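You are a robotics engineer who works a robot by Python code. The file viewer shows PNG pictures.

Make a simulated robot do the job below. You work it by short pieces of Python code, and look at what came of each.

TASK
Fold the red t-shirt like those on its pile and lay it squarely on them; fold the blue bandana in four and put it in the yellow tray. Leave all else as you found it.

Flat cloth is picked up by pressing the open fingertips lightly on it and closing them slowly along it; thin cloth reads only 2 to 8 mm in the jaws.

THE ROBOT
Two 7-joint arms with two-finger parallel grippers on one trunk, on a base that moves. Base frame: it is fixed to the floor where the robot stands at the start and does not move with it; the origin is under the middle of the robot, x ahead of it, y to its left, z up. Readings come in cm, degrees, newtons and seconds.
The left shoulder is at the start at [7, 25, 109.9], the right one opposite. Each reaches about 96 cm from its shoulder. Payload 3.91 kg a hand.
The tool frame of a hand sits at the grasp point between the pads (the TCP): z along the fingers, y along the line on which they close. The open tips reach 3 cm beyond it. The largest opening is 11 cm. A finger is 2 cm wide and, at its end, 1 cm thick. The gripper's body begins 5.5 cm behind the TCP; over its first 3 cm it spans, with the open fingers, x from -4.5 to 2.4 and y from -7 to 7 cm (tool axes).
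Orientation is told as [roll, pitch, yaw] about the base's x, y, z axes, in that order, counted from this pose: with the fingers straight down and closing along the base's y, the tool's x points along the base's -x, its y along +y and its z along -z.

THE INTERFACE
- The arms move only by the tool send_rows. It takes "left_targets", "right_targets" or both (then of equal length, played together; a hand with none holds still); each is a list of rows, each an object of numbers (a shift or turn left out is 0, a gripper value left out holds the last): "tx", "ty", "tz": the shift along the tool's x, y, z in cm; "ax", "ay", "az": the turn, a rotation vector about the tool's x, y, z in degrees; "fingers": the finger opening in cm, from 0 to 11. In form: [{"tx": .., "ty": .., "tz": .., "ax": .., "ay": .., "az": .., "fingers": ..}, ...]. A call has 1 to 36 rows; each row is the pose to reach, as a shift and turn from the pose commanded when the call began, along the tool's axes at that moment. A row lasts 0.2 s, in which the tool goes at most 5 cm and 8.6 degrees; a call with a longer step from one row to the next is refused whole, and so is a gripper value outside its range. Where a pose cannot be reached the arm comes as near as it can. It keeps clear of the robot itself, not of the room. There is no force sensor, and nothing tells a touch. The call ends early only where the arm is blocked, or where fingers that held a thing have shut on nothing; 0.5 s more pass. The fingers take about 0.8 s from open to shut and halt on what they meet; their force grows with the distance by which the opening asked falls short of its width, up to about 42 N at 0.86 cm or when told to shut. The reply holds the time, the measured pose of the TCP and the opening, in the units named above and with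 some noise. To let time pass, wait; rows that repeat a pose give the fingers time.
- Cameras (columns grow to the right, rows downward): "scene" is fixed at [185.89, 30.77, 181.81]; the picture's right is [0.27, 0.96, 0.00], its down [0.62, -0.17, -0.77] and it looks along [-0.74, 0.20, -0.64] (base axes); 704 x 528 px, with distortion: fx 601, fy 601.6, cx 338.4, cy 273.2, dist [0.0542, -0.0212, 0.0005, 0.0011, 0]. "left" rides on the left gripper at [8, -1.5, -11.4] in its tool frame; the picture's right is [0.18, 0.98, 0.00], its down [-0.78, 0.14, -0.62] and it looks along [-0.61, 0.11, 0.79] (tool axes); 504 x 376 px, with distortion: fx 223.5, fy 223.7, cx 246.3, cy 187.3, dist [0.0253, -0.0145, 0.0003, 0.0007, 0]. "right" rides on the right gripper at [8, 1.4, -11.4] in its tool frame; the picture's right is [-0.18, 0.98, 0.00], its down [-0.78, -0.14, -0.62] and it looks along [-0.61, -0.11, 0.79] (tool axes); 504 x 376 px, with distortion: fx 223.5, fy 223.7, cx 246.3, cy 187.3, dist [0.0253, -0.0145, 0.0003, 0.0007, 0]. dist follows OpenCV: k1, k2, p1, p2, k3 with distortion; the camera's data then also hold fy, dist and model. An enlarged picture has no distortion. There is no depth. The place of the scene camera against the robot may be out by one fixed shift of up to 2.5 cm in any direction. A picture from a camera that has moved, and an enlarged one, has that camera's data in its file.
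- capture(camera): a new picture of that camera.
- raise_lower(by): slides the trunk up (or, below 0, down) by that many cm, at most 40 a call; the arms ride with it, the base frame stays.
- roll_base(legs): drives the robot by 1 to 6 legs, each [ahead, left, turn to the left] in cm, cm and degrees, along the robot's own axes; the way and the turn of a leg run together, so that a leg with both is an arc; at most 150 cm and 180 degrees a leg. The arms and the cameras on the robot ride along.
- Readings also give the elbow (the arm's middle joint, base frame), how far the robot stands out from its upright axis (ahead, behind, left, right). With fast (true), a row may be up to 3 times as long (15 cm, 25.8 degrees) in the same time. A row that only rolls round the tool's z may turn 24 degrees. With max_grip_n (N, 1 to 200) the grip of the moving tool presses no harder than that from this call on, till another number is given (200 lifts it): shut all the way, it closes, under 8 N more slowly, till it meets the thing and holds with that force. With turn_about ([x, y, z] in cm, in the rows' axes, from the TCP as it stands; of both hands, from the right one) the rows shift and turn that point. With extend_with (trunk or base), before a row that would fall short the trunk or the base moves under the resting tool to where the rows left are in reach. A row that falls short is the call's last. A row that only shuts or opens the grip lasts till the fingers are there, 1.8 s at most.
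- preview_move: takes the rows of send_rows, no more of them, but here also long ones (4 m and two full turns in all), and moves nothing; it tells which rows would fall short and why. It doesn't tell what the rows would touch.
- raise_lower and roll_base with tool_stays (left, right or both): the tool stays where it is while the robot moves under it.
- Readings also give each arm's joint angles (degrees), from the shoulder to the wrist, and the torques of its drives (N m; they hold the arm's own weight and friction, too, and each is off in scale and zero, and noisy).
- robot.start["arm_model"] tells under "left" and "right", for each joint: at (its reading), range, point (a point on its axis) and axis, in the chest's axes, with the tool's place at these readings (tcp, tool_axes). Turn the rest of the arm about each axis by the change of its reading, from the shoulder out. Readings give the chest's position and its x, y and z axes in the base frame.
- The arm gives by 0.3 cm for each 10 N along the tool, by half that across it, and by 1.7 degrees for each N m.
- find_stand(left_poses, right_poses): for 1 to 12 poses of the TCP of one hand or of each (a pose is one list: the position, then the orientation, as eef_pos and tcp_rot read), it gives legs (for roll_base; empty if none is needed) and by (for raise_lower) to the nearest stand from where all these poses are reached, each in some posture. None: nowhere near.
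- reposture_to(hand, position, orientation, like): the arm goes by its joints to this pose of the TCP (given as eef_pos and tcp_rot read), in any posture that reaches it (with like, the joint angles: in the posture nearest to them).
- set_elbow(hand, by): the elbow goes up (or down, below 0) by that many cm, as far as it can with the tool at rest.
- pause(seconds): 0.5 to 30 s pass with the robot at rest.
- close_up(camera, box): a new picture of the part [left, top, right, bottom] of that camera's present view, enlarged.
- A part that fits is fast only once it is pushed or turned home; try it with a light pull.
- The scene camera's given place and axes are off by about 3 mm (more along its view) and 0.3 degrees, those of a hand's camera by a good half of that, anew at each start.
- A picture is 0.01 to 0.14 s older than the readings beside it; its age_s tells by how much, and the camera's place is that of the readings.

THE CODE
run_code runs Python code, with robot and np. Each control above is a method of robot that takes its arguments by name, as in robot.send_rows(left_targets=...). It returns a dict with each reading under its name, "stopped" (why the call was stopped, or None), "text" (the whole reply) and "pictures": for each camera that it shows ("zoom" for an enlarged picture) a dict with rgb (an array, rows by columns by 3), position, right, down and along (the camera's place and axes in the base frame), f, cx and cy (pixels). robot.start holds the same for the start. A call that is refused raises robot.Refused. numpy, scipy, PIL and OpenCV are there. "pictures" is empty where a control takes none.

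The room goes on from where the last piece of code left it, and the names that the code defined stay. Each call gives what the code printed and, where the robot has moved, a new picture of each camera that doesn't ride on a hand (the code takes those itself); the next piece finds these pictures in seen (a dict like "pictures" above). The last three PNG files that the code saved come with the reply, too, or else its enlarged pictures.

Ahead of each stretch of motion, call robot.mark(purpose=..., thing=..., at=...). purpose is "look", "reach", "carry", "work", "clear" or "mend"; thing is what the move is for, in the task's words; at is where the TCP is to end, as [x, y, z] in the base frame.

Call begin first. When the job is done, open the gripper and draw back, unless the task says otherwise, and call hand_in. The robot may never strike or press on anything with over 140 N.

Request:
begin()

```text
The code runs in /workdir/runs/start0.
time_s: 0.0
left_eef_pos: [46.01, 44.71, 102.89]
left_tcp_rot: [0.1, 0.2, 0.2]
left_grip_width: 11.0
left_joint angles: [-14.4, 113.1, 19.3, 114.7, 111.7, -84.1, 30.6]
left_joint torques: [11.45, 14.95, 8.18, -2.8, -0.12, 0.07, 0.04]
left_elbow: [12.9, 61.51, 125.19]
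right_eef_pos: [54.44, -3.68, 98.11]
right_tcp_rot: [0.2, 0.2, -0.1]
right_grip_width: 11.0
right_joint angles: [93.5, 23.8, -83.3, 101.0, -85.3, 97.1, -102.2]
right_joint torques: [26.84, -0.41, 13.97, 0.71, 0.26, 0.16, -0.18]
right_elbow: [44.29, -39.3, 112.4]
trunk travel left (down, up): [-53.4, 40.6]
robot x, y, heading: [0.01, 0.06, 0.0]
stands out: [59.0, 29.0, 70.0, 46.0]
chest position: [0.4, 0.14, 109.9]
chest axes: [[1.0, 0.0, -0.0034], [0.0, 1.0, -0.0013], [0.0034, 0.0013, 1.0]]
at 0 s; pictures: scene
```

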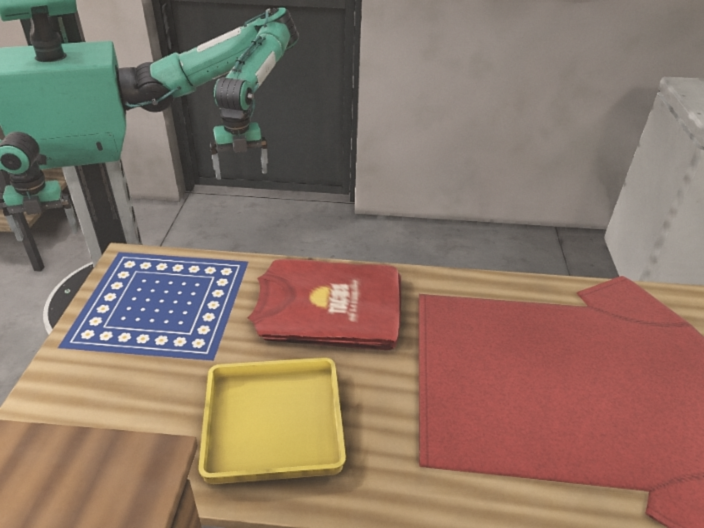

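```python
from PIL import Image
import cv2
print(robot.start.keys())
for k,v in robot.start.items():
    if k not in('pictures','text'): print(k, v)
p=robot.start['pictures']['scene']
print({k:v for k,v in p.items() if k!='rgb'})
L=robot.capture(camera='left'); R=robot.capture(camera='right')
print(L['text'])
Image.fromarray(L['pictures']['left']['rgb']).save('l.png')
Image.fromarray(R['pictures']['right']['rgb']).save('r.png')
z=robot.close_up(camera='scene',box=[230,230,430,380])
print({k:v for k,v in z['pictures']['zoom'].items() if k!='rgb'}, z['pictures']['zoom']['rgb'].shape)
Image.fromarray(z['pictures']['zoom']['rgb']).save('z.png')
```

```text
dict_keys(['stopped', 'text', 'time_s', 'left_eef_pos', 'left_tcp_rot', 'left_grip_width', 'left_joint angles', 'left_joint torques', 'left_elbow', 'right_eef_pos', 'right_tcp_rot', 'right_grip_width', 'right_joint angles', 'right_joint torques', 'right_elbow', 'trunk travel left (down, up)', 'robot x, y, heading', 'stands out', 'chest position', 'chest axes', 'pictures', 'arm_model'])
stopped None
time_s 0.0
left_eef_pos [46.01, 44.71, 102.89]
left_tcp_rot [0.1, 0.2, 0.2]
left_grip_width 11.0
left_joint angles [-14.4, 113.1, 19.3, 114.7, 111.7, -84.1, 30.6]
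left_joint torques [11.45, 14.95, 8.18, -2.8, -0.12, 0.07, 0.04]
left_elbow [12.9, 61.51, 125.19]
right_eef_pos [54.44, -3.68, 98.11]
right_tcp_rot [0.2, 0.2, -0.1]
right_grip_width 11.0
right_joint angles [93.5, 23.8, -83.3, 101.0, -85.3, 97.1, -102.2]
right_joint torques [26.84, -0.41, 13.97, 0.71, 0.26, 0.16, -0.18]
right_elbow [44.29, -39.3, 112.4]
trunk travel left (down, up) [-53.4, 40.6]
robot x, y, heading [0.01, 0.06, 0.0]
stands out [59.0, 29.0, 70.0, 46.0]
chest position [0.4, 0.14, 109.9]
chest axes [[1.0, 0.0, -0.0034], [0.0, 1.0, -0.0013], [0.0034, 0.0013, 1.0]]
arm_model {'left': {'at': [-14.39, 113.09, 19.34, 114.74, 111.66, -84.13, 30.61], 'range': [[-66.0, 170.0], [-23.0, 147.0], [-147.0, 147.0], [2.0, 144.0], [-164.0, 164.0], [-115.0, 115.0], [-172.0, 172.0]], 'point': [[6.62, 17.29, 0.08], [6.62, 24.85, 0.09], [7.78, 35.89, 4.67], [12.45, 61.37, 15.47], [23.61, 56.98, 15.02], [45.21, 44.33, 12.46], [45.23, 44.36, 6.96]], 'axis': [[0.0, -1.0, -0.0013], [0.9695, 0.0003, -0.2452], [-0.0962, -0.9194, -0.3814], [0.1082, 0.3712, -0.9222], [-0.8584, 0.5028, 0.1017], [-0.5059, -0.8625, -0.0063], [-0.0037, -0.0052, 1.0]], 'slides': [False, False, False, False, False, False, False], 'tcp': [45.28, 44.43, -6.54], 'tool_axes': [[-1.0, -0.0037, -0.0037], [-0.0037, 1.0, 0.0052], [0.0037, 0.0052, -1.0]]}, 'right': {'at': [93.46, 23.75, -83.28, 100.96, -85.27, 97.1, -102.22], 'range': [[-66.0, 170.0], [-23.0, 147.0], [-147.0, 147.0], [2.0, 144.0], [-164.0, 164.0], [-115.0, 115.0], [-172.0, 172.0]], 'point': [[6.62, -17.59, 0.03], [6.62, -25.15, 0.02], [17.58, -29.98, 0.72], [43.94, -39.44, 2.62], [48.38, -28.42, 4.33], [53.69, -4.04, 7.6], [53.71, -4.01, 2.1]], 'axis': [[0.0, -1.0, -0.0013], [0.0637, 0.0013, -0.998], [0.9134, -0.4029, 0.0578], [-0.1104, -0.1085, 0.988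], [0.2109, 0.9688, 0.1299], [-0.9771, 0.213, -0.0023], [0.0036, 0.0057, -1.0]], 'slides': [False, False, False, False, False, False, False], 'tcp': [53.76, -3.93, -11.4], 'tool_axes': [[-1.0, 0.0013, -0.0036], [0.0013, 1.0, 0.0058], [0.0036, 0.0057, -1.0]]}}
{'position': array([185.89,  30.77, 181.81]), 'right': array([0.2664, 0.9639, 0.    ]), 'down': array([ 0.6162, -0.1703, -0.769 ]), 'along': array([-0.7412,  0.2049, -0.6393]), 'f': 601.0, 'cx': 338.4, 'cy': 273.2, 'fy': 601.6, 'dist': array([ 0.0542, -0.0212,  0.0005,  0.0011,  0.    ]), 'model': 'radial', 'age_s': 0.028}
taken
{'position': array([185.89,  30.77, 181.81]), 'right': array([0.2664, 0.9639, 0.    ]), 'down': array([ 0.6162, -0.1703, -0.769 ]), 'along': array([-0.7412,  0.2049, -0.6393]), 'f': 2107.3, 'cx': 381.4, 'cy': 151.3, 'age_s': 0.028} (525, 704, 3)
at 0 s; pictures: l.png, r.png, z.png
```

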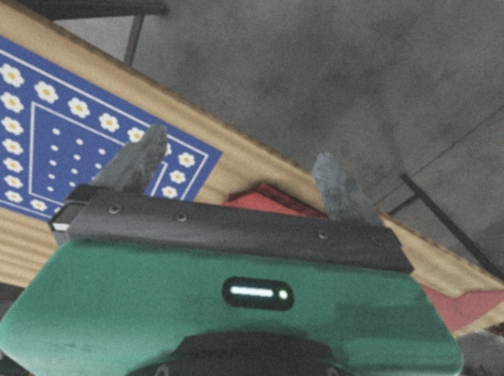

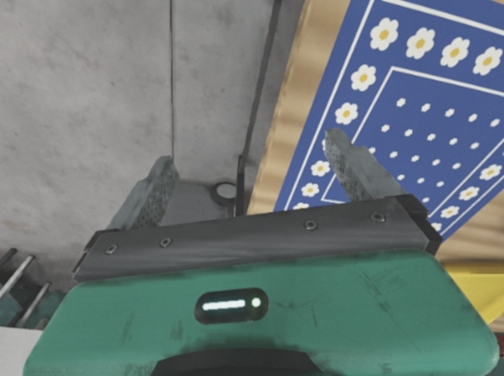

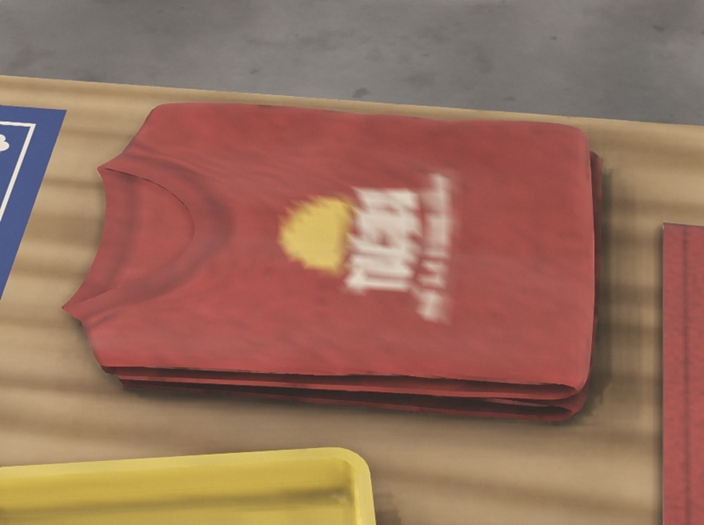

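```python
S0=robot.capture(camera='scene')['pictures']['scene']
L0=L['pictures']['left']; R0=R['pictures']['right']
for n,c in(('L',L0),('R',R0)): print(n,{k:v for k,v in c.items() if k!='rgb'})
Z={}
def zoom(name,box,cam='scene'):
    z=robot.close_up(camera=cam,box=box)['pictures']['zoom']; Z[name]=z
    Image.fromarray(z['rgb']).save(name+'.png'); return z
zoom('a',[400,260,704,528]); zoom('b',[40,230,270,380]); zoom('c',[240,290,410,370])
```

```text
L {'position': array([ 38.14,  43.08, 114.25]), 'right': array([-0.1825,  0.9832,  0.0036]), 'down': array([0.777 , 0.1419, 0.6133]), 'along': array([ 0.6025,  0.1147, -0.7898]), 'f': 223.5, 'cx': 246.3, 'cy': 187.3, 'fy': 223.7, 'dist': array([ 0.0253, -0.0145,  0.0003,  0.0007,  0.    ]), 'model': 'radial', 'age_s': 0.023}
R {'position': array([ 46.57,  -2.23, 109.47]), 'right': array([0.1789, 0.9838, 0.0032]), 'down': array([ 0.7776, -0.1433,  0.6122]), 'along': array([ 0.6028, -0.107 , -0.7907]), 'f': 223.5, 'cx': 246.3, 'cy': 187.3, 'fy': 223.7, 'dist': array([ 0.0253, -0.0145,  0.0003,  0.0007,  0.    ]), 'model': 'radial', 'age_s': 0.046}
at 0 s; pictures: a.png, b.png, c.png
```

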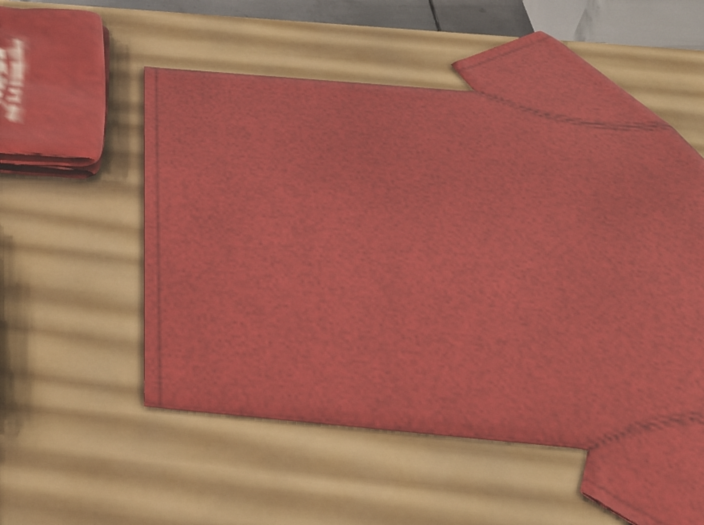

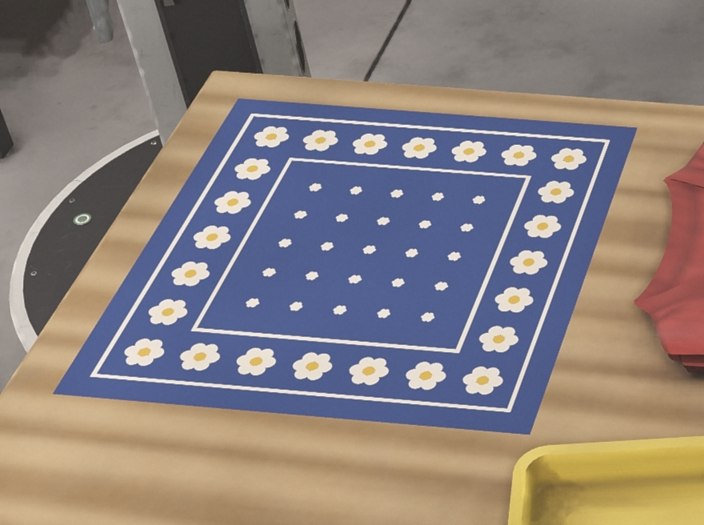

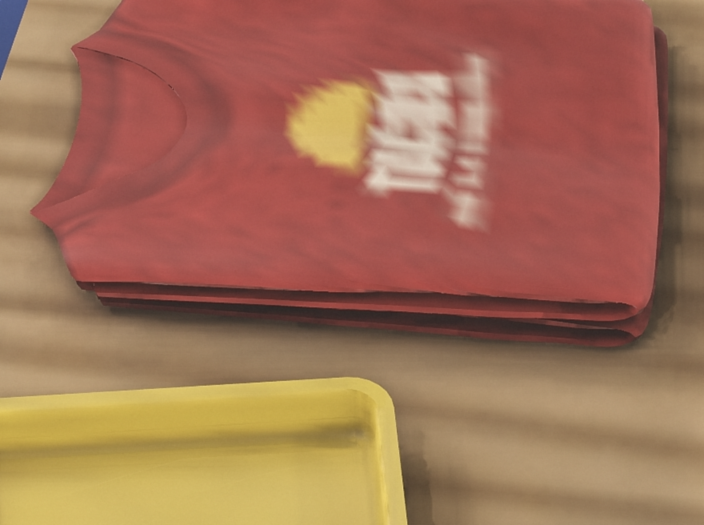

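```python
from scipy import ndimage, optimize
from scipy.spatial.transform import Rotation as Rot
def ray(c,uv,shift=None):
    uv=np.atleast_2d(np.array(uv,float))
    K=np.array([[c['f'],0,c['cx']],[0,c.get('fy',c['f']),c['cy']],[0,0,1]])
    d=c.get('dist',np.zeros(5))
    n=cv2.undistortPoints(uv.reshape(-1,1,2),K,np.array(d,float)).reshape(-1,2)
    D=n[:,:1]*c['right']+n[:,1:]*c['down']+c['along']
    return D/np.linalg.norm(D,axis=1,keepdims=True)
SH=np.zeros(3)
def cpos(c):
    p=np.array(c['position'],float)
    return p+SH if np.linalg.norm(p-np.array([185.89,30.77,181.81]))<1 else p
def onz(c,uv,z):
    D=ray(c,uv);p=cpos(c)
    return p+D*((z-p[2])/D[:,2:3])
def proj(c,P):
    P=np.atleast_2d(np.array(P,float))-cpos(c)
    X=np.stack([P@c['right'],P@c['down'],P@c['along']],1)
    K=np.array([[c['f'],0,c['cx']],[0,c.get('fy',c['f']),c['cy']],[0,0,1]])
    uv,_=cv2.projectPoints(X,np.zeros(3),np.zeros(3),K,np.array(c.get('dist',np.zeros(5)),float))
    return uv.reshape(-1,2)
def big(c,name,s=3,box=None):
    im=Image.fromarray(c['rgb'])
    if box: im=im.crop(box)
    im.resize((im.width*s,im.height*s),Image.BICUBIC).save(name)
def yellows(c,minA=3):
    a=c['rgb'].astype(float)
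    a=ndimage.gaussian_filter(a,(0.7,0.7,0))
    white=(a.min(2)>150)
    blue=(a[...,2]-a[...,0]>25)
    notb=~blue
    lab,n=ndimage.label(notb)
    out=[]
    for i in range(1,n+1):
        m=lab==i
        A=m.sum()
        if 20<A<1500:
            y=np.clip(a[...,0]-a[...,2]-25,0,None)*m
            if y.sum()>30:
                cy,cx=ndimage.center_of_mass(y); out.append((round(cx,1),round(cy,1),A))
    return out
for n,c in(('L',L0),('R',R0),('b',Z['b'])):
    ys=yellows(c); print(n)
    for y in ys: print(y, onz(c,y[:2],75).round(1))
```

```text
L
(np.float64(11.3), np.float64(75.3), np.int64(306)) [[52.7  7.9 75. ]]
(np.float64(45.9), np.float64(92.0), np.int64(276)) [[54.4 12.5 75. ]]
(np.float64(11.5), np.float64(102.1), np.int64(249)) [[57.2  6.1 75. ]]
(np.float64(78.5), np.float64(107.7), np.int64(247)) [[56.2 17.1 75. ]]
(np.float64(108.6), np.float64(122.2), np.int64(214)) [[58.  21.7 75. ]]
(np.float64(11.9), np.float64(125.6), np.int64(202)) [[61.8  4.4 75. ]]
(np.float64(12.4), np.float64(146.4), np.int64(166)) [[66.4  2.7 75. ]]
(np.float64(186.2), np.float64(159.5), np.int64(154)) [[63.3 35.5 75. ]]
(np.float64(12.8), np.float64(164.9), np.int64(140)) [[70.9  0.9 75. ]]
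(np.float64(177.2), np.float64(176.4), np.int64(126)) [[67.8 33.7 75. ]]
(np.float64(13.2), np.float64(181.4), np.int64(114)) [[75.5 -0.8 75. ]]
(np.float64(13.5), np.float64(196.2), np.int64(106)) [[80.  -2.6 75. ]]
(np.float64(38.3), np.float64(204.7), np.int64(98)) [[81.8  2.  75. ]]
R
(np.float64(500.8), np.float64(0.6), np.int64(39)) [[50.6 28.  75. ]]
(np.float64(383.6), np.float64(34.2), np.int64(618)) [[51.9 14.6 75. ]]
(np.float64(419.8), np.float64(43.3), np.int64(579)) [[53.7 19.4 75. ]]
(np.float64(454.4), np.float64(52.2), np.int64(523)) [[55.6 24.2 75. ]]
(np.float64(487.1), np.float64(61.0), np.int64(484)) [[57.5 29.  75. ]]
(np.float64(363.0), np.float64(77.6), np.int64(447)) [[56.6 12.7 75. ]]
(np.float64(345.9), np.float64(113.4), np.int64(331)) [[61.4 10.8 75. ]]
(np.float64(490.1), np.float64(171.9), np.int64(194)) [[77.4 37.8 75. ]]
(np.float64(309.7), np.float64(189.7), np.int64(156)) [[75.7  5.2 75. ]]
(np.float64(468.4), np.float64(193.2), np.int64(161)) [[82.2 35.9 75. ]]
(np.float64(449.2), np.float64(211.7), np.int64(130)) [[87. 34. 75.]]
b
(np.float64(271.0), np.float64(136.2), np.int64(549)) [[42.5  9.3 75. ]]
(np.float64(320.0), np.float64(139.9), np.int64(549)) [[44.3 13.6 75. ]]
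(np.float64(369.4), np.float64(143.6), np.int64(550)) [[46.  17.9 75. ]]
(np.float64(418.8), np.float64(147.3), np.int64(560)) [[47.8 22.2 75. ]]
(np.float64(468.3), np.float64(151.0), np.int64(557)) [[49.5 26.5 75. ]]
(np.float64(518.3), np.float64(154.7), np.int64(564)) [[51.2 30.8 75. ]]
(np.float64(568.3), np.float64(158.5), np.int64(572)) [[53.  35.1 75. ]]
(np.float64(252.0), np.float64(168.3), np.int64(570)) [[46.8  7.7 75. ]]
(np.float64(555.5), np.float64(191.3), np.int64(603)) [[57.2 33.4 75. ]]
(np.float64(232.2), np.float64(201.9), np.int64(610)) [[51.1  6.  75. ]]
(np.float64(542.1), np.float64(225.9), np.int64(638)) [[61.5 31.7 75. ]]
(np.float64(211.6), np.float64(236.8), np.int64(646)) [[55.4  4.3 75. ]]
(np.float64(528.2), np.float64(261.8), np.int64(681)) [[65.8 30.1 75. ]]
(np.float64(190.0), np.float64(273.3), np.int64(691)) [[59.7  2.6 75. ]]
(np.float64(513.6), np.float64(299.3), np.int64(728)) [[70.  28.4 75. ]]
(np.float64(167.4), np.float64(311.6), np.int64(740)) [[63.9  0.9 75. ]]
(np.float64(498.3), np.float64(338.8), np.int64(773)) [[74.3 26.7 75. ]]
(np.float64(143.8), np.float64(351.6), np.int64(803)) [[68.2 -0.7 75. ]]
(np.float64(199.4), np.float64(356.3), np.int64(815)) [[70.   3.6 75. ]]
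(np.float64(255.7), np.float64(361.0), np.int64(813)) [[71.7  7.9 75. ]]
(np.float64(311.9), np.float64(365.7), np.int64(824)) [[73.4 12.2 75. ]]
(np.float64(368.3), np.float64(370.4), np.int64(820)) [[75.1 16.5 75. ]]
(np.float64(425.3), np.float64(375.2), np.int64(834)) [[76.9 20.8 75. ]]
(np.float64(482.3), np.float64(380.0), np.int64(848)) [[78.6 25.1 75. ]]
at 0 s; pictures: none, as the robot has not moved
```

```python
obsL={(0,0):(11.3,75.3),(0,1):(45.9,92),(1,0):(11.5,102.1),(0,2):(78.5,107.7),(0,3):(108.6,122.2),(2,0):(11.9,125.6),(3,0):(12.4,146.4),(0,6):(186.2,159.5),(4,0):(12.8,164.9),(1,6):(177.2,176.4),(5,0):(13.2,181.4),(6,0):(13.5,196.2),(6,1):(38.3,204.7)}
obsR={(0,0):(383.6,34.2),(0,1):(419.8,43.3),(0,2):(454.4,52.2),(0,3):(487.1,61),(1,0):(363,77.6),(2,0):(345.9,113.4),(4,6):(490.1,171.9),(5,0):(309.7,189.7),(5,6):(468.4,193.2),(6,6):(449.2,211.7)}
yb=yellows(Z['b'])
keys=[(0,j) for j in range(7)]+[(1,0),(1,6),(2,0),(2,6),(3,0),(3,6),(4,0),(4,6),(5,0),(5,6)]+[(6,j) for j in range(7)]
obsS={k:y[:2] for k,y in zip(keys,yb)}
def grid(x,ks):
    o=x[:3];a=x[3];s=x[4]
    u=np.array([np.cos(a),np.sin(a),0]);v=np.array([-np.sin(a),np.cos(a),0])
    return np.array([o+s*(i*u+j*v) for i,j in ks])
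def res(x):
    global SH
    SH=x[5:8]
    r=[]
    for c,o,w in((L0,obsL,1),(R0,obsR,1),(Z['b'],obsS,0.3)):
        r+=list(w*(proj(c,grid(x,o.keys()))-np.array(list(o.values()))).ravel())
    return np.array(r+list(x[5:8]*0.2))
f=optimize.least_squares(res,[50,10,75,-0.37,4.6,0,0,0]); print(f.x,np.degrees(f.x[3]),np.abs(f.fun).max(),np.sqrt((f.fun**2).mean()))
res(f.x); print(f.fun.round(1))
```

```text
[51.01797245 12.19543747 80.1874172  -0.32562898  4.20817003 -4.23205985
  1.79101868 -3.91474227] -18.65716598139641 13.515401474924602 3.5310322849717823
[ -2.    1.7  -2.6   0.2  -0.5   1.8  -2.9  -1.1  -2.9  -2.2   0.8   1.9
   1.9   2.   -2.3  -4.6   2.9   2.   -1.1  -3.8   3.8   2.1   4.6   2.2
   4.1   1.3   1.4  -0.9   1.2  -3.2   1.2  -5.3   1.5  -7.3   3.5  -1.7
   5.2  -2.4 -13.5  12.3   8.3  -2.8 -10.2  10.2  -7.2   8.5  -2.8   1.5
  -2.6   1.   -2.4   0.4  -2.2  -0.2  -2.1  -0.8  -2.   -1.3  -1.9  -1.9
  -2.2   1.7  -1.2  -1.9  -1.5   1.7  -0.4  -1.9  -0.8   1.9   0.3  -1.9
  -0.    2.    1.1  -1.9   0.7   2.2   1.9  -2.    1.5   2.3   1.8   1.6
   2.    0.9   2.3   0.2   2.5  -0.5   2.6  -1.2   2.8  -2.   -0.8   0.4
  -0.8]
at 0 s; pictures: none, as the robot has not moved
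```

```python
obsR={(0,0):(383.6,34.2),(0,1):(419.8,43.3),(0,2):(454.4,52.2),(0,3):(487.1,61),(1,0):(363,77.6),(2,0):(345.9,113.4),(3,6):(490.1,171.9),(5,0):(309.7,189.7),(4,6):(468.4,193.2),(5,6):(449.2,211.7)}
f=optimize.least_squares(res,[50,10,80,-0.37,4.6,0,0,0]); print(f.x,np.degrees(f.x[3]),np.abs(f.fun).max(),np.sqrt((f.fun**2).mean()))
res(f.x); print(f.fun.round(1))
```

```text
[51.00622762 12.20609366 79.8568409  -0.37146352  4.35820192  0.53540869
  1.70783832 -0.95957687] -21.283291817888703 1.8043102102627984 0.8147288406547776
[-0.1  1.1  0.2  1.2 -0.1  1.2  0.3  1.3  0.5  1.5 -0.3  1.4 -0.5  1.5
  0.6  1.7 -0.6  1.5  0.6  1.8 -0.7  1.6 -0.8  1.8 -0.6  1.7  0.1 -1.2
 -0.4 -1.3 -0.9 -1.3 -1.3 -1.4  0.3 -1.4  0.5 -1.6 -1.2 -1.8  0.6 -1.4
 -0.9 -1.8 -0.5 -1.8 -0.   0.3 -0.   0.1 -0.1 -0.  -0.1 -0.1 -0.  -0.3
 -0.1 -0.4 -0.1 -0.5  0.   0.3 -0.1 -0.5  0.   0.3 -0.  -0.5  0.   0.4
 -0.  -0.4  0.1  0.5 -0.  -0.3  0.1  0.5 -0.  -0.3  0.1  0.5  0.1  0.4
  0.   0.3  0.   0.1  0.   0.  -0.  -0.1 -0.  -0.3  0.1  0.3 -0.2]
at 0 s; pictures: none, as the robot has not moved
```

```python
ZT=79.9
TH=np.radians(-21.0)
U=np.array([np.cos(TH),np.sin(TH),0]);V=np.array([-np.sin(TH),np.cos(TH),0])
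def W(u,v,z=None): return u*U+v*V+np.array([0,0,ZT if z is None else z])
def T(P):
    P=np.atleast_2d(P); return np.stack([P@U,P@V,P[:,2]],1)
def ortho(c,u0,u1,v0,v1,z=None,s=6,name=None,gridstep=10,draw=True):
    # image: rows = u growing downward, cols = v growing to the right (as the scene camera sees it)
    uu,vv=np.meshgrid(np.arange(u0,u1,1/s),np.arange(v0,v1,1/s),indexing='ij')
    P=uu[...,None]*U+vv[...,None]*V+np.array([0,0,ZT if z is None else z])
    Q=P.reshape(-1,3)-cpos(c)
    X=Q@c['right'];Y=Q@c['down'];Zz=Q@c['along']
    x=X/Zz;y=Y/Zz;r2=x*x+y*y
    k1,k2,p1,p2,k3=c.get('dist',np.zeros(5))
    g=1+k1*r2+k2*r2*r2
    xd=x*g+2*p1*x*y+p2*(r2+2*x*x); yd=y*g+p1*(r2+2*y*y)+2*p2*x*y
    mx=(c['f']*xd+c['cx']); my=(c.get('fy',c['f'])*yd+c['cy'])
    bad=(Zz<=0)|(r2>3); mx[bad]=-10
    im=cv2.remap(c['rgb'],mx.reshape(uu.shape).astype('f4'),my.reshape(uu.shape).astype('f4'),cv2.INTER_CUBIC)
    im=np.ascontiguousarray(im)
    if draw:
        ov=im.copy()
        for u in range(int(np.ceil(u0/gridstep)*gridstep),int(u1),gridstep):
            r=int(round((u-u0)*s)); cv2.line(ov,(0,r),(im.shape[1],r),(0,255,255),1); cv2.putText(im,str(u),(2,r-2),0,0.4,(255,255,255),1);cv2.putText(ov,str(u),(2,r-2),0,0.4,(255,255,255),1)
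        for v in range(int(np.ceil(v0/gridstep)*gridstep),int(v1),gridstep):
            r=int(round((v-v0)*s)); cv2.line(ov,(r,0),(r,im.shape[0]),(0,255,255),1); cv2.putText(im,str(v),(r+2,12),0,0.4,(255,255,255),1);cv2.putText(ov,str(v),(r+2,12),0,0.4,(255,255,255),1)
        im=cv2.addWeighted(im,0.65,ov,0.35,0)
    if name: Image.fromarray(im).save(name)
    return im
ortho(S0,20,130,10,190,name='o.png',s=6)
print(SH)
for n,z,pts in(('band',Z['b'],[(238,98.5),(637,128),(530,434),(53,393),(214,71)]),('shirt',Z['a'],[(145,67),(144,405),(588,449),(581,492),(451,65),(541,31),(470,91),(672,125),(703,158)])):
    print(n);print(T(onz(z,pts,ZT)).round(1))
```

```text
[ 0.53540869  1.70783832 -0.95957687]
band
[[38.3 24.8 79.9]
 [39.  60.9 79.9]
 [74.6 60.6 79.9]
 [74.  24.6 79.9]
 [34.6 21.2 79.9]]
shirt
[[ 47.7 106.5  79.9]
 [ 96.7 106.1  79.9]
 [ 97.3 147.2  79.9]
 [101.8 145.3  79.9]
 [ 43.5 145.4  79.9]
 [ 35.4 158.6  79.9]
 [ 48.3 146.8  79.9]
 [ 52.1 169.7  79.9]
 [ 57.5 171.4  79.9]]
at 0 s; pictures: o.png
```

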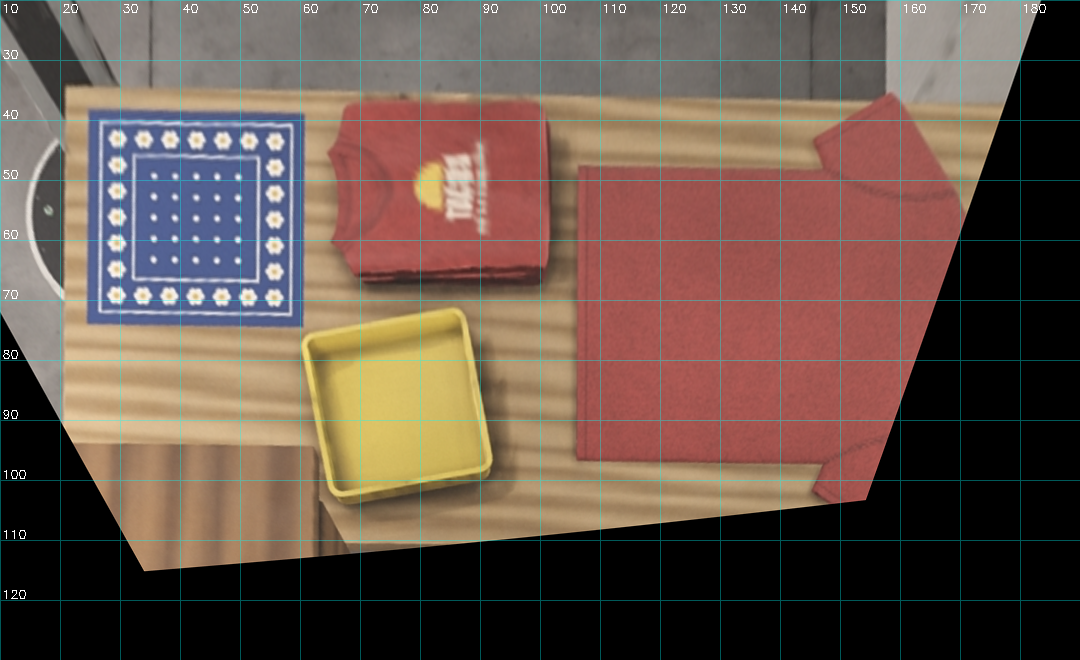

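```python
TH=np.radians(-21.7)
U=np.array([np.cos(TH),np.sin(TH),0]);V=np.array([-np.sin(TH),np.cos(TH),0])
big(L0,'l.png',2);big(R0,'r.png',2)
z=zoom('d',[0,0,330,340])
print('cab floor',T(onz(S0,[(605,236),(620,275)],0)).round(0))
print('wall',T(onz(S0,[(355,212),(605,228),(185,192)],0)).round(0))
print('L leg',T(onz(L0,[(404,175),(504,275),(415,200),(385,213),(165,10),(30,15),(138,20),(128,62)],2)).round(0))
print('R leg',T(onz(R0,[(241,156),(240,215),(280,0),(247,170),(225,190)],2)).round(0))
```

```text
cab floor [[-99. 205.   0.]
 [-68. 205.   0.]]
wall [[-107.   79.   -0.]
 [-106.  207.    0.]
 [-116.  -18.   -0.]]
L leg [[ 34. 177.   2.]
 [ 54. 353.   2.]
 [ 43. 201.   2.]
 [ 61. 194.   2.]
 [ 36.  27.   2.]
 [ 65. -18.   2.]
 [ 45.  19.   2.]
 [ 62.  20.   2.]]
R leg [[105.  25.   2.]
 [149.  32.   2.]
 [ 38.  27.   2.]
 [113.  30.   2.]
 [130.  20.   2.]]
at 0 s; pictures: l.png, r.png, d.png
```

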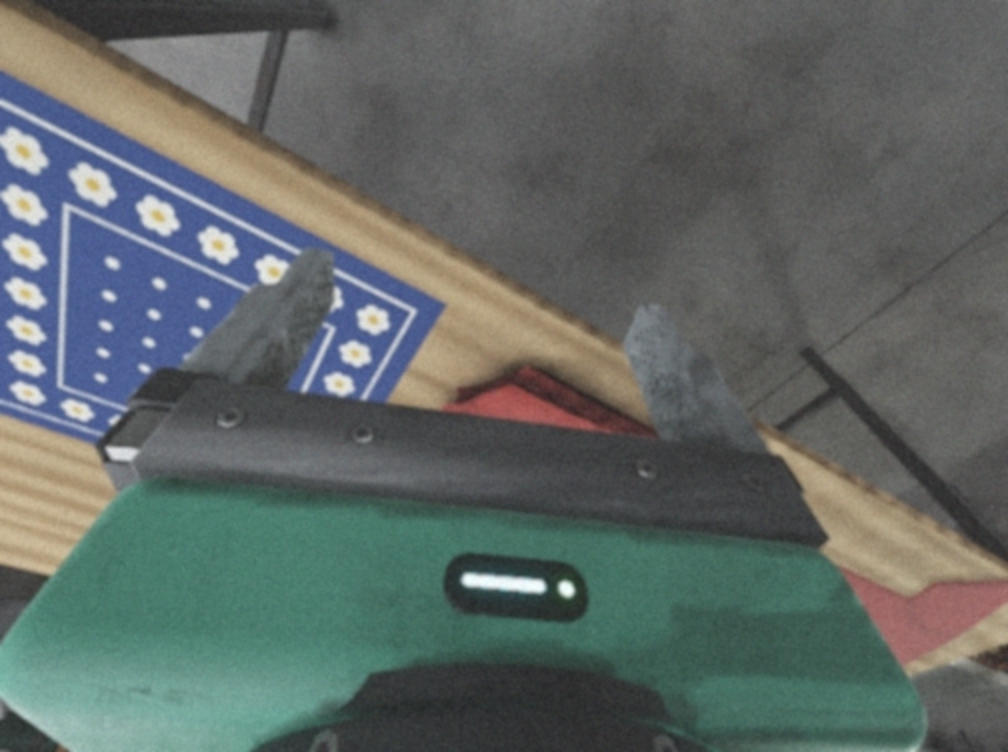

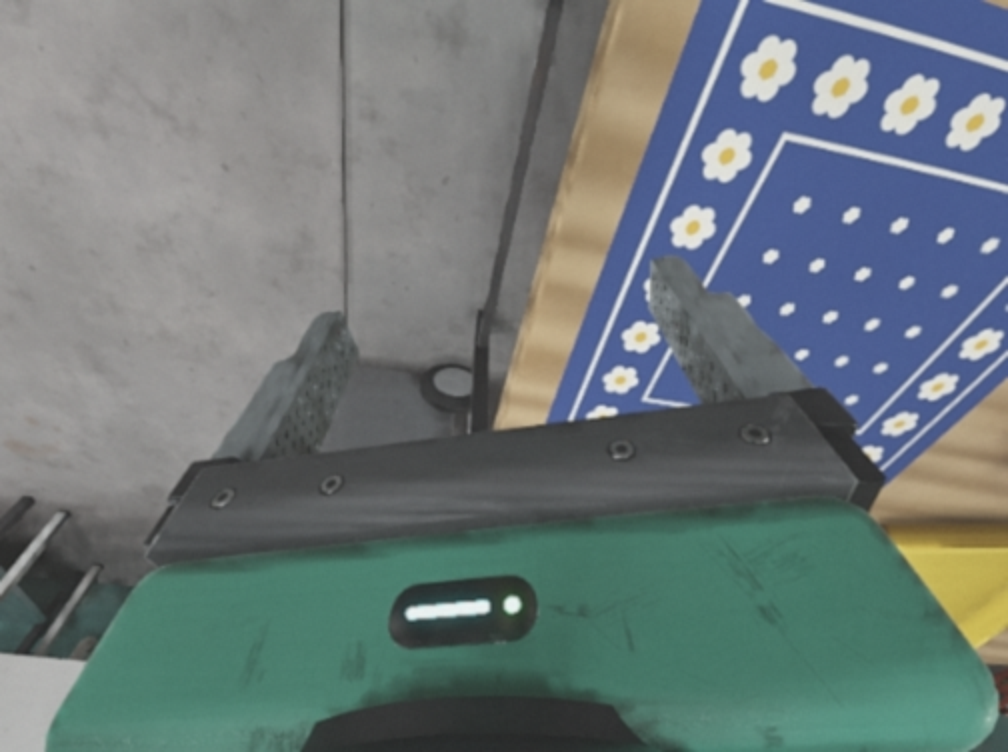

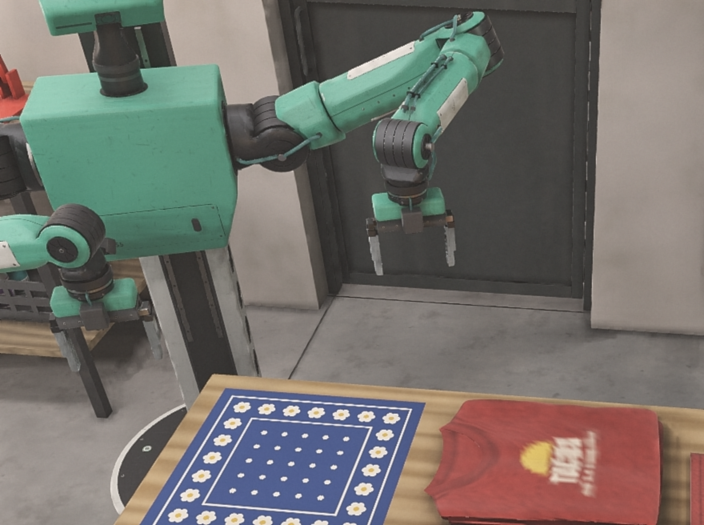

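```python
a=ortho(L0,-120,120,-40,260,z=0,s=2,gridstep=20); b=ortho(S0,-120,120,-40,260,z=0,s=2,gridstep=20)
Image.fromarray(np.hstack([a,b])).save('o.png')
def ony(c,uv,y):
    D=ray(c,uv);p=cpos(c); return p+D*((y-p[1])/D[:,1:2])
print('chest',ony(Z['d'],[(228,245),(235,113),(220,65)],16).round(0))
print('column',ony(Z['d'],[(233,250),(258,370)],9).round(0),ony(Z['d'],[(140,260),(185,400)],-9).round(0))
for z in(10,20,30): 
    P=onz(Z['d'],[(183,406),(140,430),(113,470),(112,490),(120,512)],z); print(z,np.hypot(P[:,0],P[:,1]).round(0))
# pile corners at several heights
for z in(ZT,82,83,84,85):
    print(z,T(onz(Z['c'],[(30,211),(72,47),(75,281),(640,303),(632,346),(100,305)],z))[:,:2].round(1).tolist())
```

```text
chest [[ 44.  16. 107.]
 [-29.  16. 101.]
 [-19.  16. 115.]]
column [[-23.   9.  71.]
 [-11.   9.  44.]] [[-10.  -9.  78.]
 [ -9.  -9.  40.]]
10 [51. 50. 43. 38. 33.]
20 [37. 37. 34. 31. 29.]
30 [24. 26. 27. 28. 29.]
79.9 [[59.5, 65.9], [44.7, 65.2], [64.8, 69.7], [63.1, 101.4], [66.4, 101.1], [66.5, 71.5]]
82 [[61.6, 66.6], [47.1, 65.9], [66.8, 70.3], [65.1, 101.4], [68.3, 101.1], [68.5, 72.0]]
83 [[62.6, 66.9], [48.3, 66.2], [67.8, 70.6], [66.1, 101.4], [69.3, 101.1], [69.4, 72.3]]
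84 [[63.6, 67.2], [49.4, 66.5], [68.7, 70.9], [67.0, 101.4], [70.2, 101.0], [70.3, 72.6]]
85 [[64.7, 67.5], [50.6, 66.9], [69.7, 71.2], [68.0, 101.3], [71.2, 101.0], [71.3, 72.8]]
at 0 s; pictures: o.png
```

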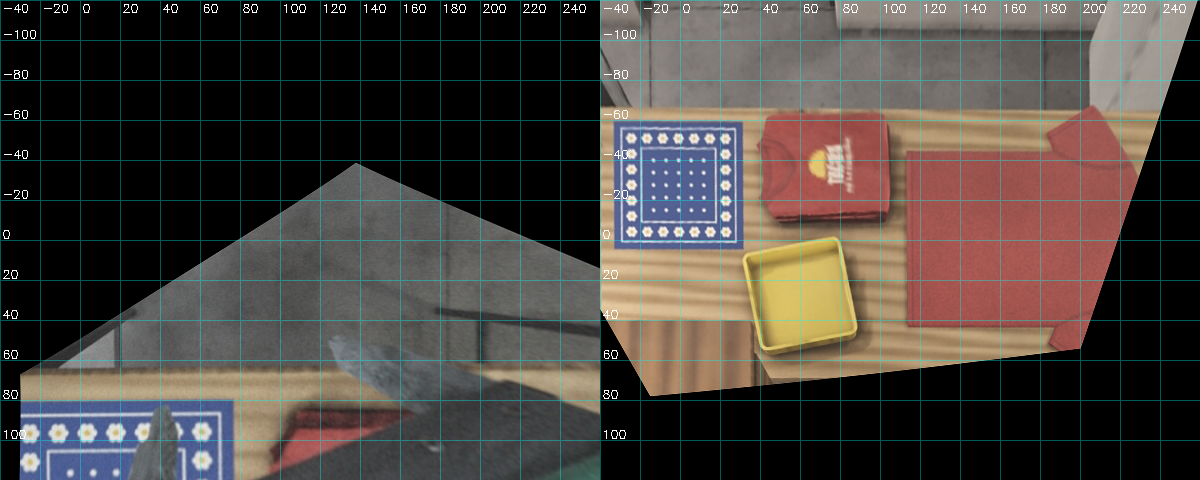

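```python
AM=robot.start['arm_model']
R0T=np.diag([-1.,1,-1])
def rpy2R(rpy): return Rot.from_euler('xyz',rpy,degrees=True).as_matrix()@R0T
def R2rpy(Rm): return Rot.from_matrix(Rm@R0T.T).as_euler('xyz',degrees=True)
def fk(h,q,jac=False):
    m=AM[h]; Rm=np.eye(3); t=np.zeros(3); ax=[];pt=[]
    for i in range(7):
        a=np.array(m['axis'][i]);a=a/np.linalg.norm(a);p=np.array(m['point'][i])
        ax.append(Rm@a);pt.append(Rm@p+t)
        Ri=Rot.from_rotvec(a*np.radians(q[i]-m['at'][i])).as_matrix()
        t=t+Rm@(p-Ri@p); Rm=Rm@Ri
    P=Rm@np.array(m['tcp'])+t; Rt=Rm@np.array(m['tool_axes']).T
    if not jac: return P,Rt,pt
    J=np.zeros((6,7))
    for i in range(7): J[:3,i]=np.cross(ax[i],P-pt[i]); J[3:,i]=ax[i]*20
    return P,Rt,pt,J
def ik(h,P,Rt,q0,it=60):
    q=np.array(q0,float); rg=np.array(AM[h]['range']); mid=rg.mean(1); half=(rg[:,1]-rg[:,0])/2
    for k in range(it):
        p,r,pt,J=fk(h,q,True)
        e=np.r_[P-p,20*Rot.from_matrix(Rt@r.T).as_rotvec()]
        n=np.linalg.norm(e)
        if n>8: e*=8/n
        Ji=J.T@np.linalg.inv(J@J.T+2*np.eye(6))
        x=(q-mid)/half
        g=-0.15*x**5*(k<it-8)
        Jp=np.linalg.pinv(J)
        dq=Ji@e+(np.eye(7)-Jp@J)@g
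        q=np.clip(q+np.degrees(dq),rg[:,0]+1,rg[:,1]-1)
    p,r,pt=fk(h,q)
    return q,np.linalg.norm(P-p),np.degrees(np.linalg.norm(Rot.from_matrix(Rt@r.T).as_rotvec())),pt[3]
def Rz(d): return Rot.from_euler('z',d,degrees=True).as_matrix()
def ori(yaw,lu=0,lv=0):
    # table frame; lu/lv: the fingers point toward +u/+v by that many degrees
    return Rot.from_rotvec(np.radians([lv,-lu,0])).as_matrix()@Rz(yaw)@R0T
def check(h,stand,path,q0=None,verbose=True):
    # stand=(u,v,heading rel. table,chest z); path = list of (u,v,z,yaw,lu,lv)
    q=np.array(AM[h]['at'] if q0 is None else q0); Rb=Rz(stand[2]); o=np.array([stand[0]+0.4,stand[1],stand[3]])
    worst=0
    for p in path:
        q,e,a,el=ik(h,Rb.T@(np.array(p[:3])-o),Rb.T@ori(*p[3:]),q)
        rg=np.array(AM[h]['range']); mg=np.minimum(q-rg[:,0],rg[:,1]-q).min()
        if verbose: print(h,np.round(p,0).tolist(),'err %.1f %.1f'%(e,a),'q',q.round(0).tolist(),'margin %.0f'%mg,'elbow z %.0f'%(el[2]+stand[3]))
        worst=max(worst,e+a/3)
    return worst
for su in(4,10):
    st=(su,133,0,110)
    print(st)
    check('left',st,[(39,157,95,-90,0,0),(39,157,83,-90,0,0),(58,157,103,-90,-15,0),(79,157,85,-90,-35,0)])
    check('right',st,[(50,109,95,-90,0,0),(50,109,83,-90,0,0),(58,109,93,-90,-15,0),(68,109,85,-90,-35,0)])
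for su in(26,30):
    st=(su,136,0,110); print(st)
    check('left',st,[(107,157,95,-90,0,0),(107,157,83,-90,0,0),(86,157,103,-90,15,0),(65,157,85,-90,35,0)])
    check('right',st,[(95,109,95,-90,0,0),(95,109,83,-90,0,0),(86,109,93,-90,15,0),(77,109,85,-90,35,0)])
D=ray(Z['d'],[(228,245),(60,265)]);p=cpos(Z['d'])
for x in(12,16,20): print(x,(p+D*((x-p[0])/D[:,:1])).round(0).tolist())
```

```text
(4, 133, 0, 110)
left [39, 157, 95, -90, 0, 0] err 0.1 0.2 q [-36.0, 129.0, 38.0, 143.0, 106.0, -63.0, -17.0] margin 1 elbow z 130
left [39, 157, 83, -90, 0, 0] err 0.0 0.0 q [-54.0, 136.0, 30.0, 142.0, 80.0, -50.0, -3.0] margin 2 elbow z 126
left [58, 157, 103, -90, -15, 0] err 0.0 0.0 q [-51.0, 141.0, 51.0, 99.0, 129.0, -86.0, -46.0] margin 6 elbow z 130
left [79, 157, 85, -90, -35, 0] err 27.8 27.8 q [-65.0, 146.0, 48.0, 43.0, 138.0, -101.0, -74.0] margin 1 elbow z 123
right [50, 109, 95, -90, 0, 0] err 0.0 0.0 q [102.0, 57.0, -97.0, 125.0, -83.0, 89.0, -22.0] margin 19 elbow z 115
right [50, 109, 83, -90, 0, 0] err 0.0 0.0 q [84.0, 56.0, -96.0, 124.0, -99.0, 82.0, -22.0] margin 20 elbow z 107
right [58, 109, 93, -90, -15, 0] err 0.0 0.0 q [101.0, 46.0, -103.0, 101.0, -71.0, 93.0, -36.0] margin 22 elbow z 115
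right [68, 109, 85, -90, -35, 0] err 0.0 0.0 q [92.0, 26.0, -111.0, 61.0, -60.0, 104.0, -58.0] margin 11 elbow z 111
(10, 133, 0, 110)
left [39, 157, 95, -90, 0, 0] err 7.7 9.7 q [-30.0, 125.0, 35.0, 143.0, 105.0, -64.0, -12.0] margin 1 elbow z 130
left [39, 157, 83, -90, 0, 0] err 7.0 8.1 q [-53.0, 134.0, 27.0, 143.0, 71.0, -52.0, 7.0] margin 1 elbow z 126
left [58, 157, 103, -90, -15, 0] err 0.0 0.0 q [-45.0, 137.0, 49.0, 110.0, 130.0, -84.0, -40.0] margin 10 elbow z 130
left [79, 157, 85, -90, -35, 0] err 20.1 21.3 q [-65.0, 146.0, 46.0, 56.0, 139.0, -96.0, -69.0] margin 1 elbow z 123
right [50, 109, 95, -90, 0, 0] err 0.0 0.0 q [102.0, 61.0, -96.0, 135.0, -83.0, 89.0, -16.0] margin 9 elbow z 114
right [50, 109, 83, -90, 0, 0] err 0.0 0.0 q [81.0, 60.0, -96.0, 134.0, -102.0, 83.0, -15.0] margin 10 elbow z 107
right [58, 109, 93, -90, -15, 0] err 0.0 0.0 q [101.0, 51.0, -101.0, 113.0, -72.0, 92.0, -30.0] margin 23 elbow z 115
right [68, 109, 85, -90, -35, 0] err 0.0 0.0 q [93.0, 34.0, -110.0, 77.0, -61.0, 100.0, -50.0] margin 15 elbow z 111
(26, 136, 0, 110)
left [107, 157, 95, -90, 0, 0] err 20.3 18.7 q [-65.0, 146.0, 55.0, 52.0, 122.0, -77.0, -65.0] margin 1 elbow z 124
left [107, 157, 83, -90, 0, 0] err 25.0 22.3 q [-65.0, 146.0, 49.0, 56.0, 124.0, -65.0, -64.0] margin 1 elbow z 123
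left [86, 157, 103, -90, 15, 0] err 0.0 0.0 q [-49.0, 141.0, 52.0, 106.0, 105.0, -66.0, -33.0] margin 6 elbow z 131
left [65, 157, 85, -90, 35, 0] err 6.8 8.2 q [-61.0, 141.0, 32.0, 143.0, 30.0, -69.0, 37.0] margin 1 elbow z 124
right [95, 109, 95, -90, 0, 0] err 0.0 0.0 q [99.0, 39.0, -99.0, 79.0, -82.0, 88.0, -51.0] margin 27 elbow z 115
right [95, 109, 83, -90, 0, 0] err 0.0 0.0 q [86.0, 39.0, -97.0, 78.0, -91.0, 81.0, -51.0] margin 34 elbow z 108
right [86, 109, 93, -90, 15, 0] err 0.0 0.0 q [94.0, 54.0, -94.0, 109.0, -100.0, 81.0, -34.0] margin 34 elbow z 112
right [77, 109, 85, -90, 35, 0] err 0.0 0.0 q [72.0, 65.0, -88.0, 133.0, -139.0, 74.0, -15.0] margin 11 elbow z 104
(30, 136, 0, 110)
left [107, 157, 95, -90, 0, 0] err 14.7 14.2 q [-65.0, 146.0, 55.0, 61.0, 120.0, -76.0, -60.0] margin 1 elbow z 124
left [107, 157, 83, -90, 0, 0] err 19.9 18.5 q [-65.0, 146.0, 47.0, 64.0, 122.0, -63.0, -60.0] margin 1 elbow z 123
left [86, 157, 103, -90, 15, 0] err 0.0 0.0 q [-45.0, 139.0, 51.0, 113.0, 105.0, -65.0, -28.0] margin 8 elbow z 131
left [65, 157, 85, -90, 35, 0] err 11.8 14.7 q [-62.0, 141.0, 30.0, 143.0, 27.0, -75.0, 41.0] margin 1 elbow z 124
right [95, 109, 95, -90, 0, 0] err 0.0 0.0 q [100.0, 43.0, -99.0, 88.0, -83.0, 88.0, -46.0] margin 27 elbow z 115
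right [95, 109, 83, -90, 0, 0] err 0.0 0.0 q [86.0, 43.0, -97.0, 87.0, -92.0, 81.0, -46.0] margin 34 elbow z 108
right [86, 109, 93, -90, 15, 0] err 0.0 0.0 q [94.0, 57.0, -93.0, 116.0, -101.0, 82.0, -30.0] margin 28 elbow z 112
right [77, 109, 85, -90, 35, 0] err 0.0 0.0 q [69.0, 68.0, -87.0, 139.0, -142.0, 76.0, -12.0] margin 5 elbow z 104
12 [[12.0, 12.0, 90.0], [12.0, -18.0, 91.0]]
16 [[16.0, 13.0, 92.0], [16.0, -17.0, 93.0]]
20 [[20.0, 13.0, 94.0], [20.0, -16.0, 95.0]]
at 0 s; pictures: none, as the robot has not moved
```

```python
rng=np.random.default_rng(0)
st=(8,135,0,115)
sol=[]
for k in range(40):
    rg=np.array(AM['left']['range']); q0=rg[:,0]+(rg[:,1]-rg[:,0])*rng.random(7)
    q,e,a,el=ik('left',np.array([60,157,90])-np.array([8,135,115]),ori(-90),q0,100)
    if e<0.1 and a<0.5: sol.append(q.round(0).tolist()+[round(el[2]+115)])
for s in sorted(sol): print(s)
```

```text
[-60.0, 143.0, 41.0, 113.0, 103.0, -55.0, -28.0, 130]
[-58.0, 146.0, 37.0, 113.0, -74.0, 51.0, 150.0, 132]
[-58.0, 146.0, 37.0, 113.0, -74.0, 51.0, 150.0, 132]
[-58.0, 146.0, 37.0, 113.0, -74.0, 51.0, 150.0, 132]
[-58.0, 146.0, 37.0, 113.0, -74.0, 51.0, 150.0, 132]
[81.0, 50.0, -89.0, 113.0, 83.0, -87.0, -27.0, 111]
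[81.0, 50.0, -88.0, 113.0, -97.0, 87.0, 153.0, 111]
[83.0, 50.0, -91.0, 113.0, -97.0, 86.0, 153.0, 112]
[83.0, 50.0, -91.0, 113.0, -96.0, 86.0, 154.0, 112]
[83.0, 50.0, -90.0, 113.0, -97.0, 86.0, 153.0, 112]
[84.0, 50.0, -92.0, 113.0, 84.0, -86.0, -26.0, 112]
[86.0, 50.0, -95.0, 113.0, 85.0, -84.0, -26.0, 113]
[88.0, 50.0, -97.0, 113.0, -94.0, 82.0, 154.0, 114]
at 0 s; pictures: none, as the robot has not moved
```

```python
QL=[85,50,-93,113,84,-85,-27]
for st in((8,138,0,118),(10,140,0,120),(10,140,0,115)):
    print(st)
    check('left',st,[(39,157,95,-90,0,0),(39,157,83,-90,0,0),(58,157,103,-90,-15,0),(79,157,85,-90,-30,0)],QL)
    check('right',st,[(50,109,95,-90,0,0),(50,109,83,-90,0,0),(58,109,93,-90,-15,0),(68,109,85,-90,-30,0)])
for st in((27,140,0,118),):
    print(st)
    check('left',st,[(107,157,95,-90,0,0),(107,157,83,-90,0,0),(86,157,103,-90,15,0),(65,157,85,-90,30,0)],QL)
    check('right',st,[(95,109,95,-90,0,0),(95,109,83,-90,0,0),(86,109,93,-90,15,0),(77,109,85,-90,30,0)])
```

```text
(8, 138, 0, 118)
left [39, 157, 95, -90, 0, 0] err 3.7 5.4 q [87.0, 54.0, -97.0, 143.0, 81.0, -86.0, 5.0] margin 1 elbow z 117
left [39, 157, 83, -90, 0, 0] err 0.0 0.0 q [63.0, 53.0, -97.0, 141.0, 57.0, -85.0, 0.0] margin 3 elbow z 106
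left [58, 157, 103, -90, -15, 0] err 0.0 0.0 q [100.0, 44.0, -98.0, 108.0, 110.0, -94.0, -26.0] margin 21 elbow z 123
left [79, 157, 85, -90, -30, 0] err 0.0 0.0 q [78.0, 9.0, -93.0, 29.0, 99.0, -106.0, -70.0] margin 9 elbow z 110
right [50, 109, 95, -90, 0, 0] err 0.0 0.0 q [85.0, 68.0, -92.0, 131.0, -96.0, 86.0, -26.0] margin 13 elbow z 117
right [50, 109, 83, -90, 0, 0] err 0.0 0.0 q [66.0, 65.0, -91.0, 126.0, -112.0, 78.0, -26.0] margin 18 elbow z 110
right [58, 109, 93, -90, -15, 0] err 0.0 0.0 q [89.0, 55.0, -98.0, 108.0, -82.0, 90.0, -38.0] margin 25 elbow z 117
right [68, 109, 85, -90, -30, 0] err 0.0 0.0 q [84.0, 37.0, -105.0, 72.0, -72.0, 95.0, -57.0] margin 20 elbow z 114
(10, 140, 0, 120)
left [39, 157, 95, -90, 0, 0] err 4.7 6.9 q [84.0, 49.0, -100.0, 143.0, 76.0, -86.0, 12.0] margin 1 elbow z 117
left [39, 157, 83, -90, 0, 0] err 0.0 0.0 q [59.0, 49.0, -100.0, 141.0, 52.0, -86.0, 5.0] margin 3 elbow z 106
left [58, 157, 103, -90, -15, 0] err 0.0 0.0 q [97.0, 43.0, -97.0, 112.0, 108.0, -92.0, -22.0] margin 23 elbow z 124
left [79, 157, 85, -90, -30, 0] err 0.0 0.0 q [76.0, 12.0, -94.0, 37.0, 100.0, -103.0, -64.0] margin 12 elbow z 111
right [50, 109, 95, -90, 0, 0] err 0.0 0.0 q [79.0, 72.0, -90.0, 134.0, -99.0, 85.0, -28.0] margin 10 elbow z 117
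right [50, 109, 83, -90, 0, 0] err 0.0 0.0 q [59.0, 68.0, -88.0, 127.0, -115.0, 76.0, -28.0] margin 17 elbow z 112
right [58, 109, 93, -90, -15, 0] err 0.0 0.0 q [84.0, 59.0, -96.0, 111.0, -85.0, 90.0, -39.0] margin 25 elbow z 118
right [68, 109, 85, -90, -30, 0] err 0.0 0.0 q [81.0, 40.0, -104.0, 75.0, -75.0, 94.0, -57.0] margin 21 elbow z 115
(10, 140, 0, 115)
left [39, 157, 95, -90, 0, 0] err 5.5 8.1 q [94.0, 49.0, -98.0, 143.0, 88.0, -85.0, 12.0] margin 1 elbow z 117
left [39, 157, 83, -90, 0, 0] err 1.8 2.6 q [70.0, 49.0, -101.0, 143.0, 61.0, -86.0, 9.0] margin 1 elbow z 105
left [58, 157, 103, -90, -15, 0] err 0.0 0.0 q [104.0, 43.0, -97.0, 111.0, 114.0, -94.0, -22.0] margin 21 elbow z 122
left [79, 157, 85, -90, -30, 0] err 0.0 0.0 q [81.0, 14.0, -97.0, 43.0, 105.0, -104.0, -61.0] margin 11 elbow z 109
right [50, 109, 95, -90, 0, 0] err 0.0 0.0 q [88.0, 73.0, -90.0, 135.0, -92.0, 89.0, -28.0] margin 9 elbow z 115
right [50, 109, 83, -90, 0, 0] err 0.0 0.0 q [67.0, 70.0, -89.0, 131.0, -109.0, 80.0, -28.0] margin 13 elbow z 109
right [58, 109, 93, -90, -15, 0] err 0.0 0.0 q [92.0, 60.0, -98.0, 112.0, -80.0, 93.0, -38.0] margin 22 elbow z 115
right [68, 109, 85, -90, -30, 0] err 0.0 0.0 q [87.0, 42.0, -106.0, 78.0, -71.0, 96.0, -55.0] margin 19 elbow z 113
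(27, 140, 0, 118)
left [107, 157, 95, -90, 0, 0] err 0.0 0.0 q [85.0, 14.0, -86.0, 41.0, 85.0, -88.0, -63.0] margin 27 elbow z 115
left [107, 157, 83, -90, 0, 0] err 0.0 0.0 q [75.0, 9.0, -80.0, 32.0, 76.0, -81.0, -67.0] margin 30 elbow z 108
left [86, 157, 103, -90, 15, 0] err 0.0 0.0 q [95.0, 42.0, -92.0, 109.0, 81.0, -85.0, -22.0] margin 30 elbow z 121
left [65, 157, 85, -90, 30, 0] err 0.1 0.1 q [59.0, 49.0, -97.0, 143.0, 23.0, -91.0, 6.0] margin 1 elbow z 104
right [95, 109, 95, -90, 0, 0] err 0.0 0.0 q [90.0, 44.0, -96.0, 80.0, -89.0, 84.0, -53.0] margin 31 elbow z 118
right [95, 109, 83, -90, 0, 0] err 0.0 0.0 q [77.0, 41.0, -94.0, 76.0, -96.0, 76.0, -55.0] margin 39 elbow z 111
right [86, 109, 93, -90, 15, 0] err 0.0 0.0 q [82.0, 59.0, -90.0, 109.0, -108.0, 76.0, -37.0] margin 35 elbow z 115
right [77, 109, 85, -90, 30, 0] err 0.0 0.0 q [57.0, 68.0, -83.0, 127.0, -142.0, 66.0, -21.0] margin 17 elbow z 109
at 0 s; pictures: none, as the robot has not moved
```

```python
ST=dict(robot.start)
def upd(r):
    for k,v in r.items():
        if k not in('pictures','text'): ST[k]=v
    if r.get('stopped'): print('STOPPED',r['stopped'])
    return r
RT=Rz(np.degrees(TH))
def show():
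    for h in('left','right'):
        print(h,'uvz',T(np.array(ST[h+'_eef_pos']))[0].round(2),'rpy',R2rpy(RT.T@rpy2R(ST[h+'_tcp_rot'])).round(1),'grip',ST[h+'_grip_width'],'q',ST[h+'_joint angles'])
    x,y,hd=ST['robot x, y, heading']; print('base',T(np.array([x,y,0]))[0,:2].round(1),round(hd-np.degrees(TH),1),'chest z',ST['chest position'][2],'t',ST['time_s'])
def leg_to(u,v,hd=0,frm=None):
    x,y,h0=ST['robot x, y, heading'] if frm is None else frm
    P=W(u,v)[:2]; d=Rz(-h0)[:2,:2]@(P-np.array([x,y])); dth=np.degrees(TH)+hd-h0; t=np.radians(dth)
    if abs(t)>1e-4:
        Vm=np.array([[np.sin(t),-(1-np.cos(t))],[1-np.cos(t),np.sin(t)]])/t; d=np.linalg.solve(Vm,d)
    return [float(d[0]),float(d[1]),float(dth)]
def cap(c): return robot.capture(camera=c)['pictures'][c]
lg=leg_to(5,137); print(lg)
robot.mark(purpose='reach',thing='red t-shirt',at=W(65,181,111).tolist())
upd(robot.raise_lower(by=8))
r=upd(robot.roll_base(legs=[lg])); print(r['text'])
show()
L1=cap('left');R1=cap('right')
big(L1,'l.png',2);big(R1,'r.png',2)
```

```text
[30.885017999354307, 134.35043419218854, -21.7]
time_s: 8.3
left_eef_pos: [112.68, 152.88, 110.88]
left_tcp_rot: [0.1, 0.2, -20.5]
left_grip_width: 11.0
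left_joint angles: [-14.2, 113.3, 19.2, 114.8, 111.9, -84.0, 30.6]
left_joint torques: [11.53, 14.57, 8.33, -3.29, -0.04, 0.09, -0.02]
left_elbow: [87.59, 180.2, 133.42]
right_eef_pos: [103.47, 104.62, 106.08]
right_tcp_rot: [0.1, 0.2, -20.7]
right_grip_width: 11.0
right_joint angles: [93.5, 23.9, -83.3, 101.1, -85.2, 97.2, -102.2]
right_joint torques: [26.59, 0.14, 13.72, 0.41, 0.25, 0.15, -0.16]
right_elbow: [81.4, 74.79, 120.41]
trunk travel left (down, up): [-61.4, 32.6]
robot x, y, heading: [53.97, 127.36, -20.9]
stands out: [59.0, 29.0, 70.0, 46.0]
chest position: [54.31, 127.35, 117.85]
chest axes: [[0.9357, -0.3528, -0.0036], [0.3528, 0.9357, -0.0023], [0.0041, 0.0009, 1.0]]
left uvz [ 48.17 183.71 110.88] rpy [0.1 0.2 1.2] grip 11.0 q [-14.2, 113.3, 19.2, 114.8, 111.9, -84.0, 30.6]
right uvz [ 57.45 135.46 106.08] rpy [0.1 0.2 1. ] grip 11.0 q [93.5, 23.9, -83.3, 101.1, -85.2, 97.2, -102.2]
base [  3.1 138.3] 0.8 chest z 117.85 t 8.3
at 8 s; pictures: scene, l.png, r.png
```

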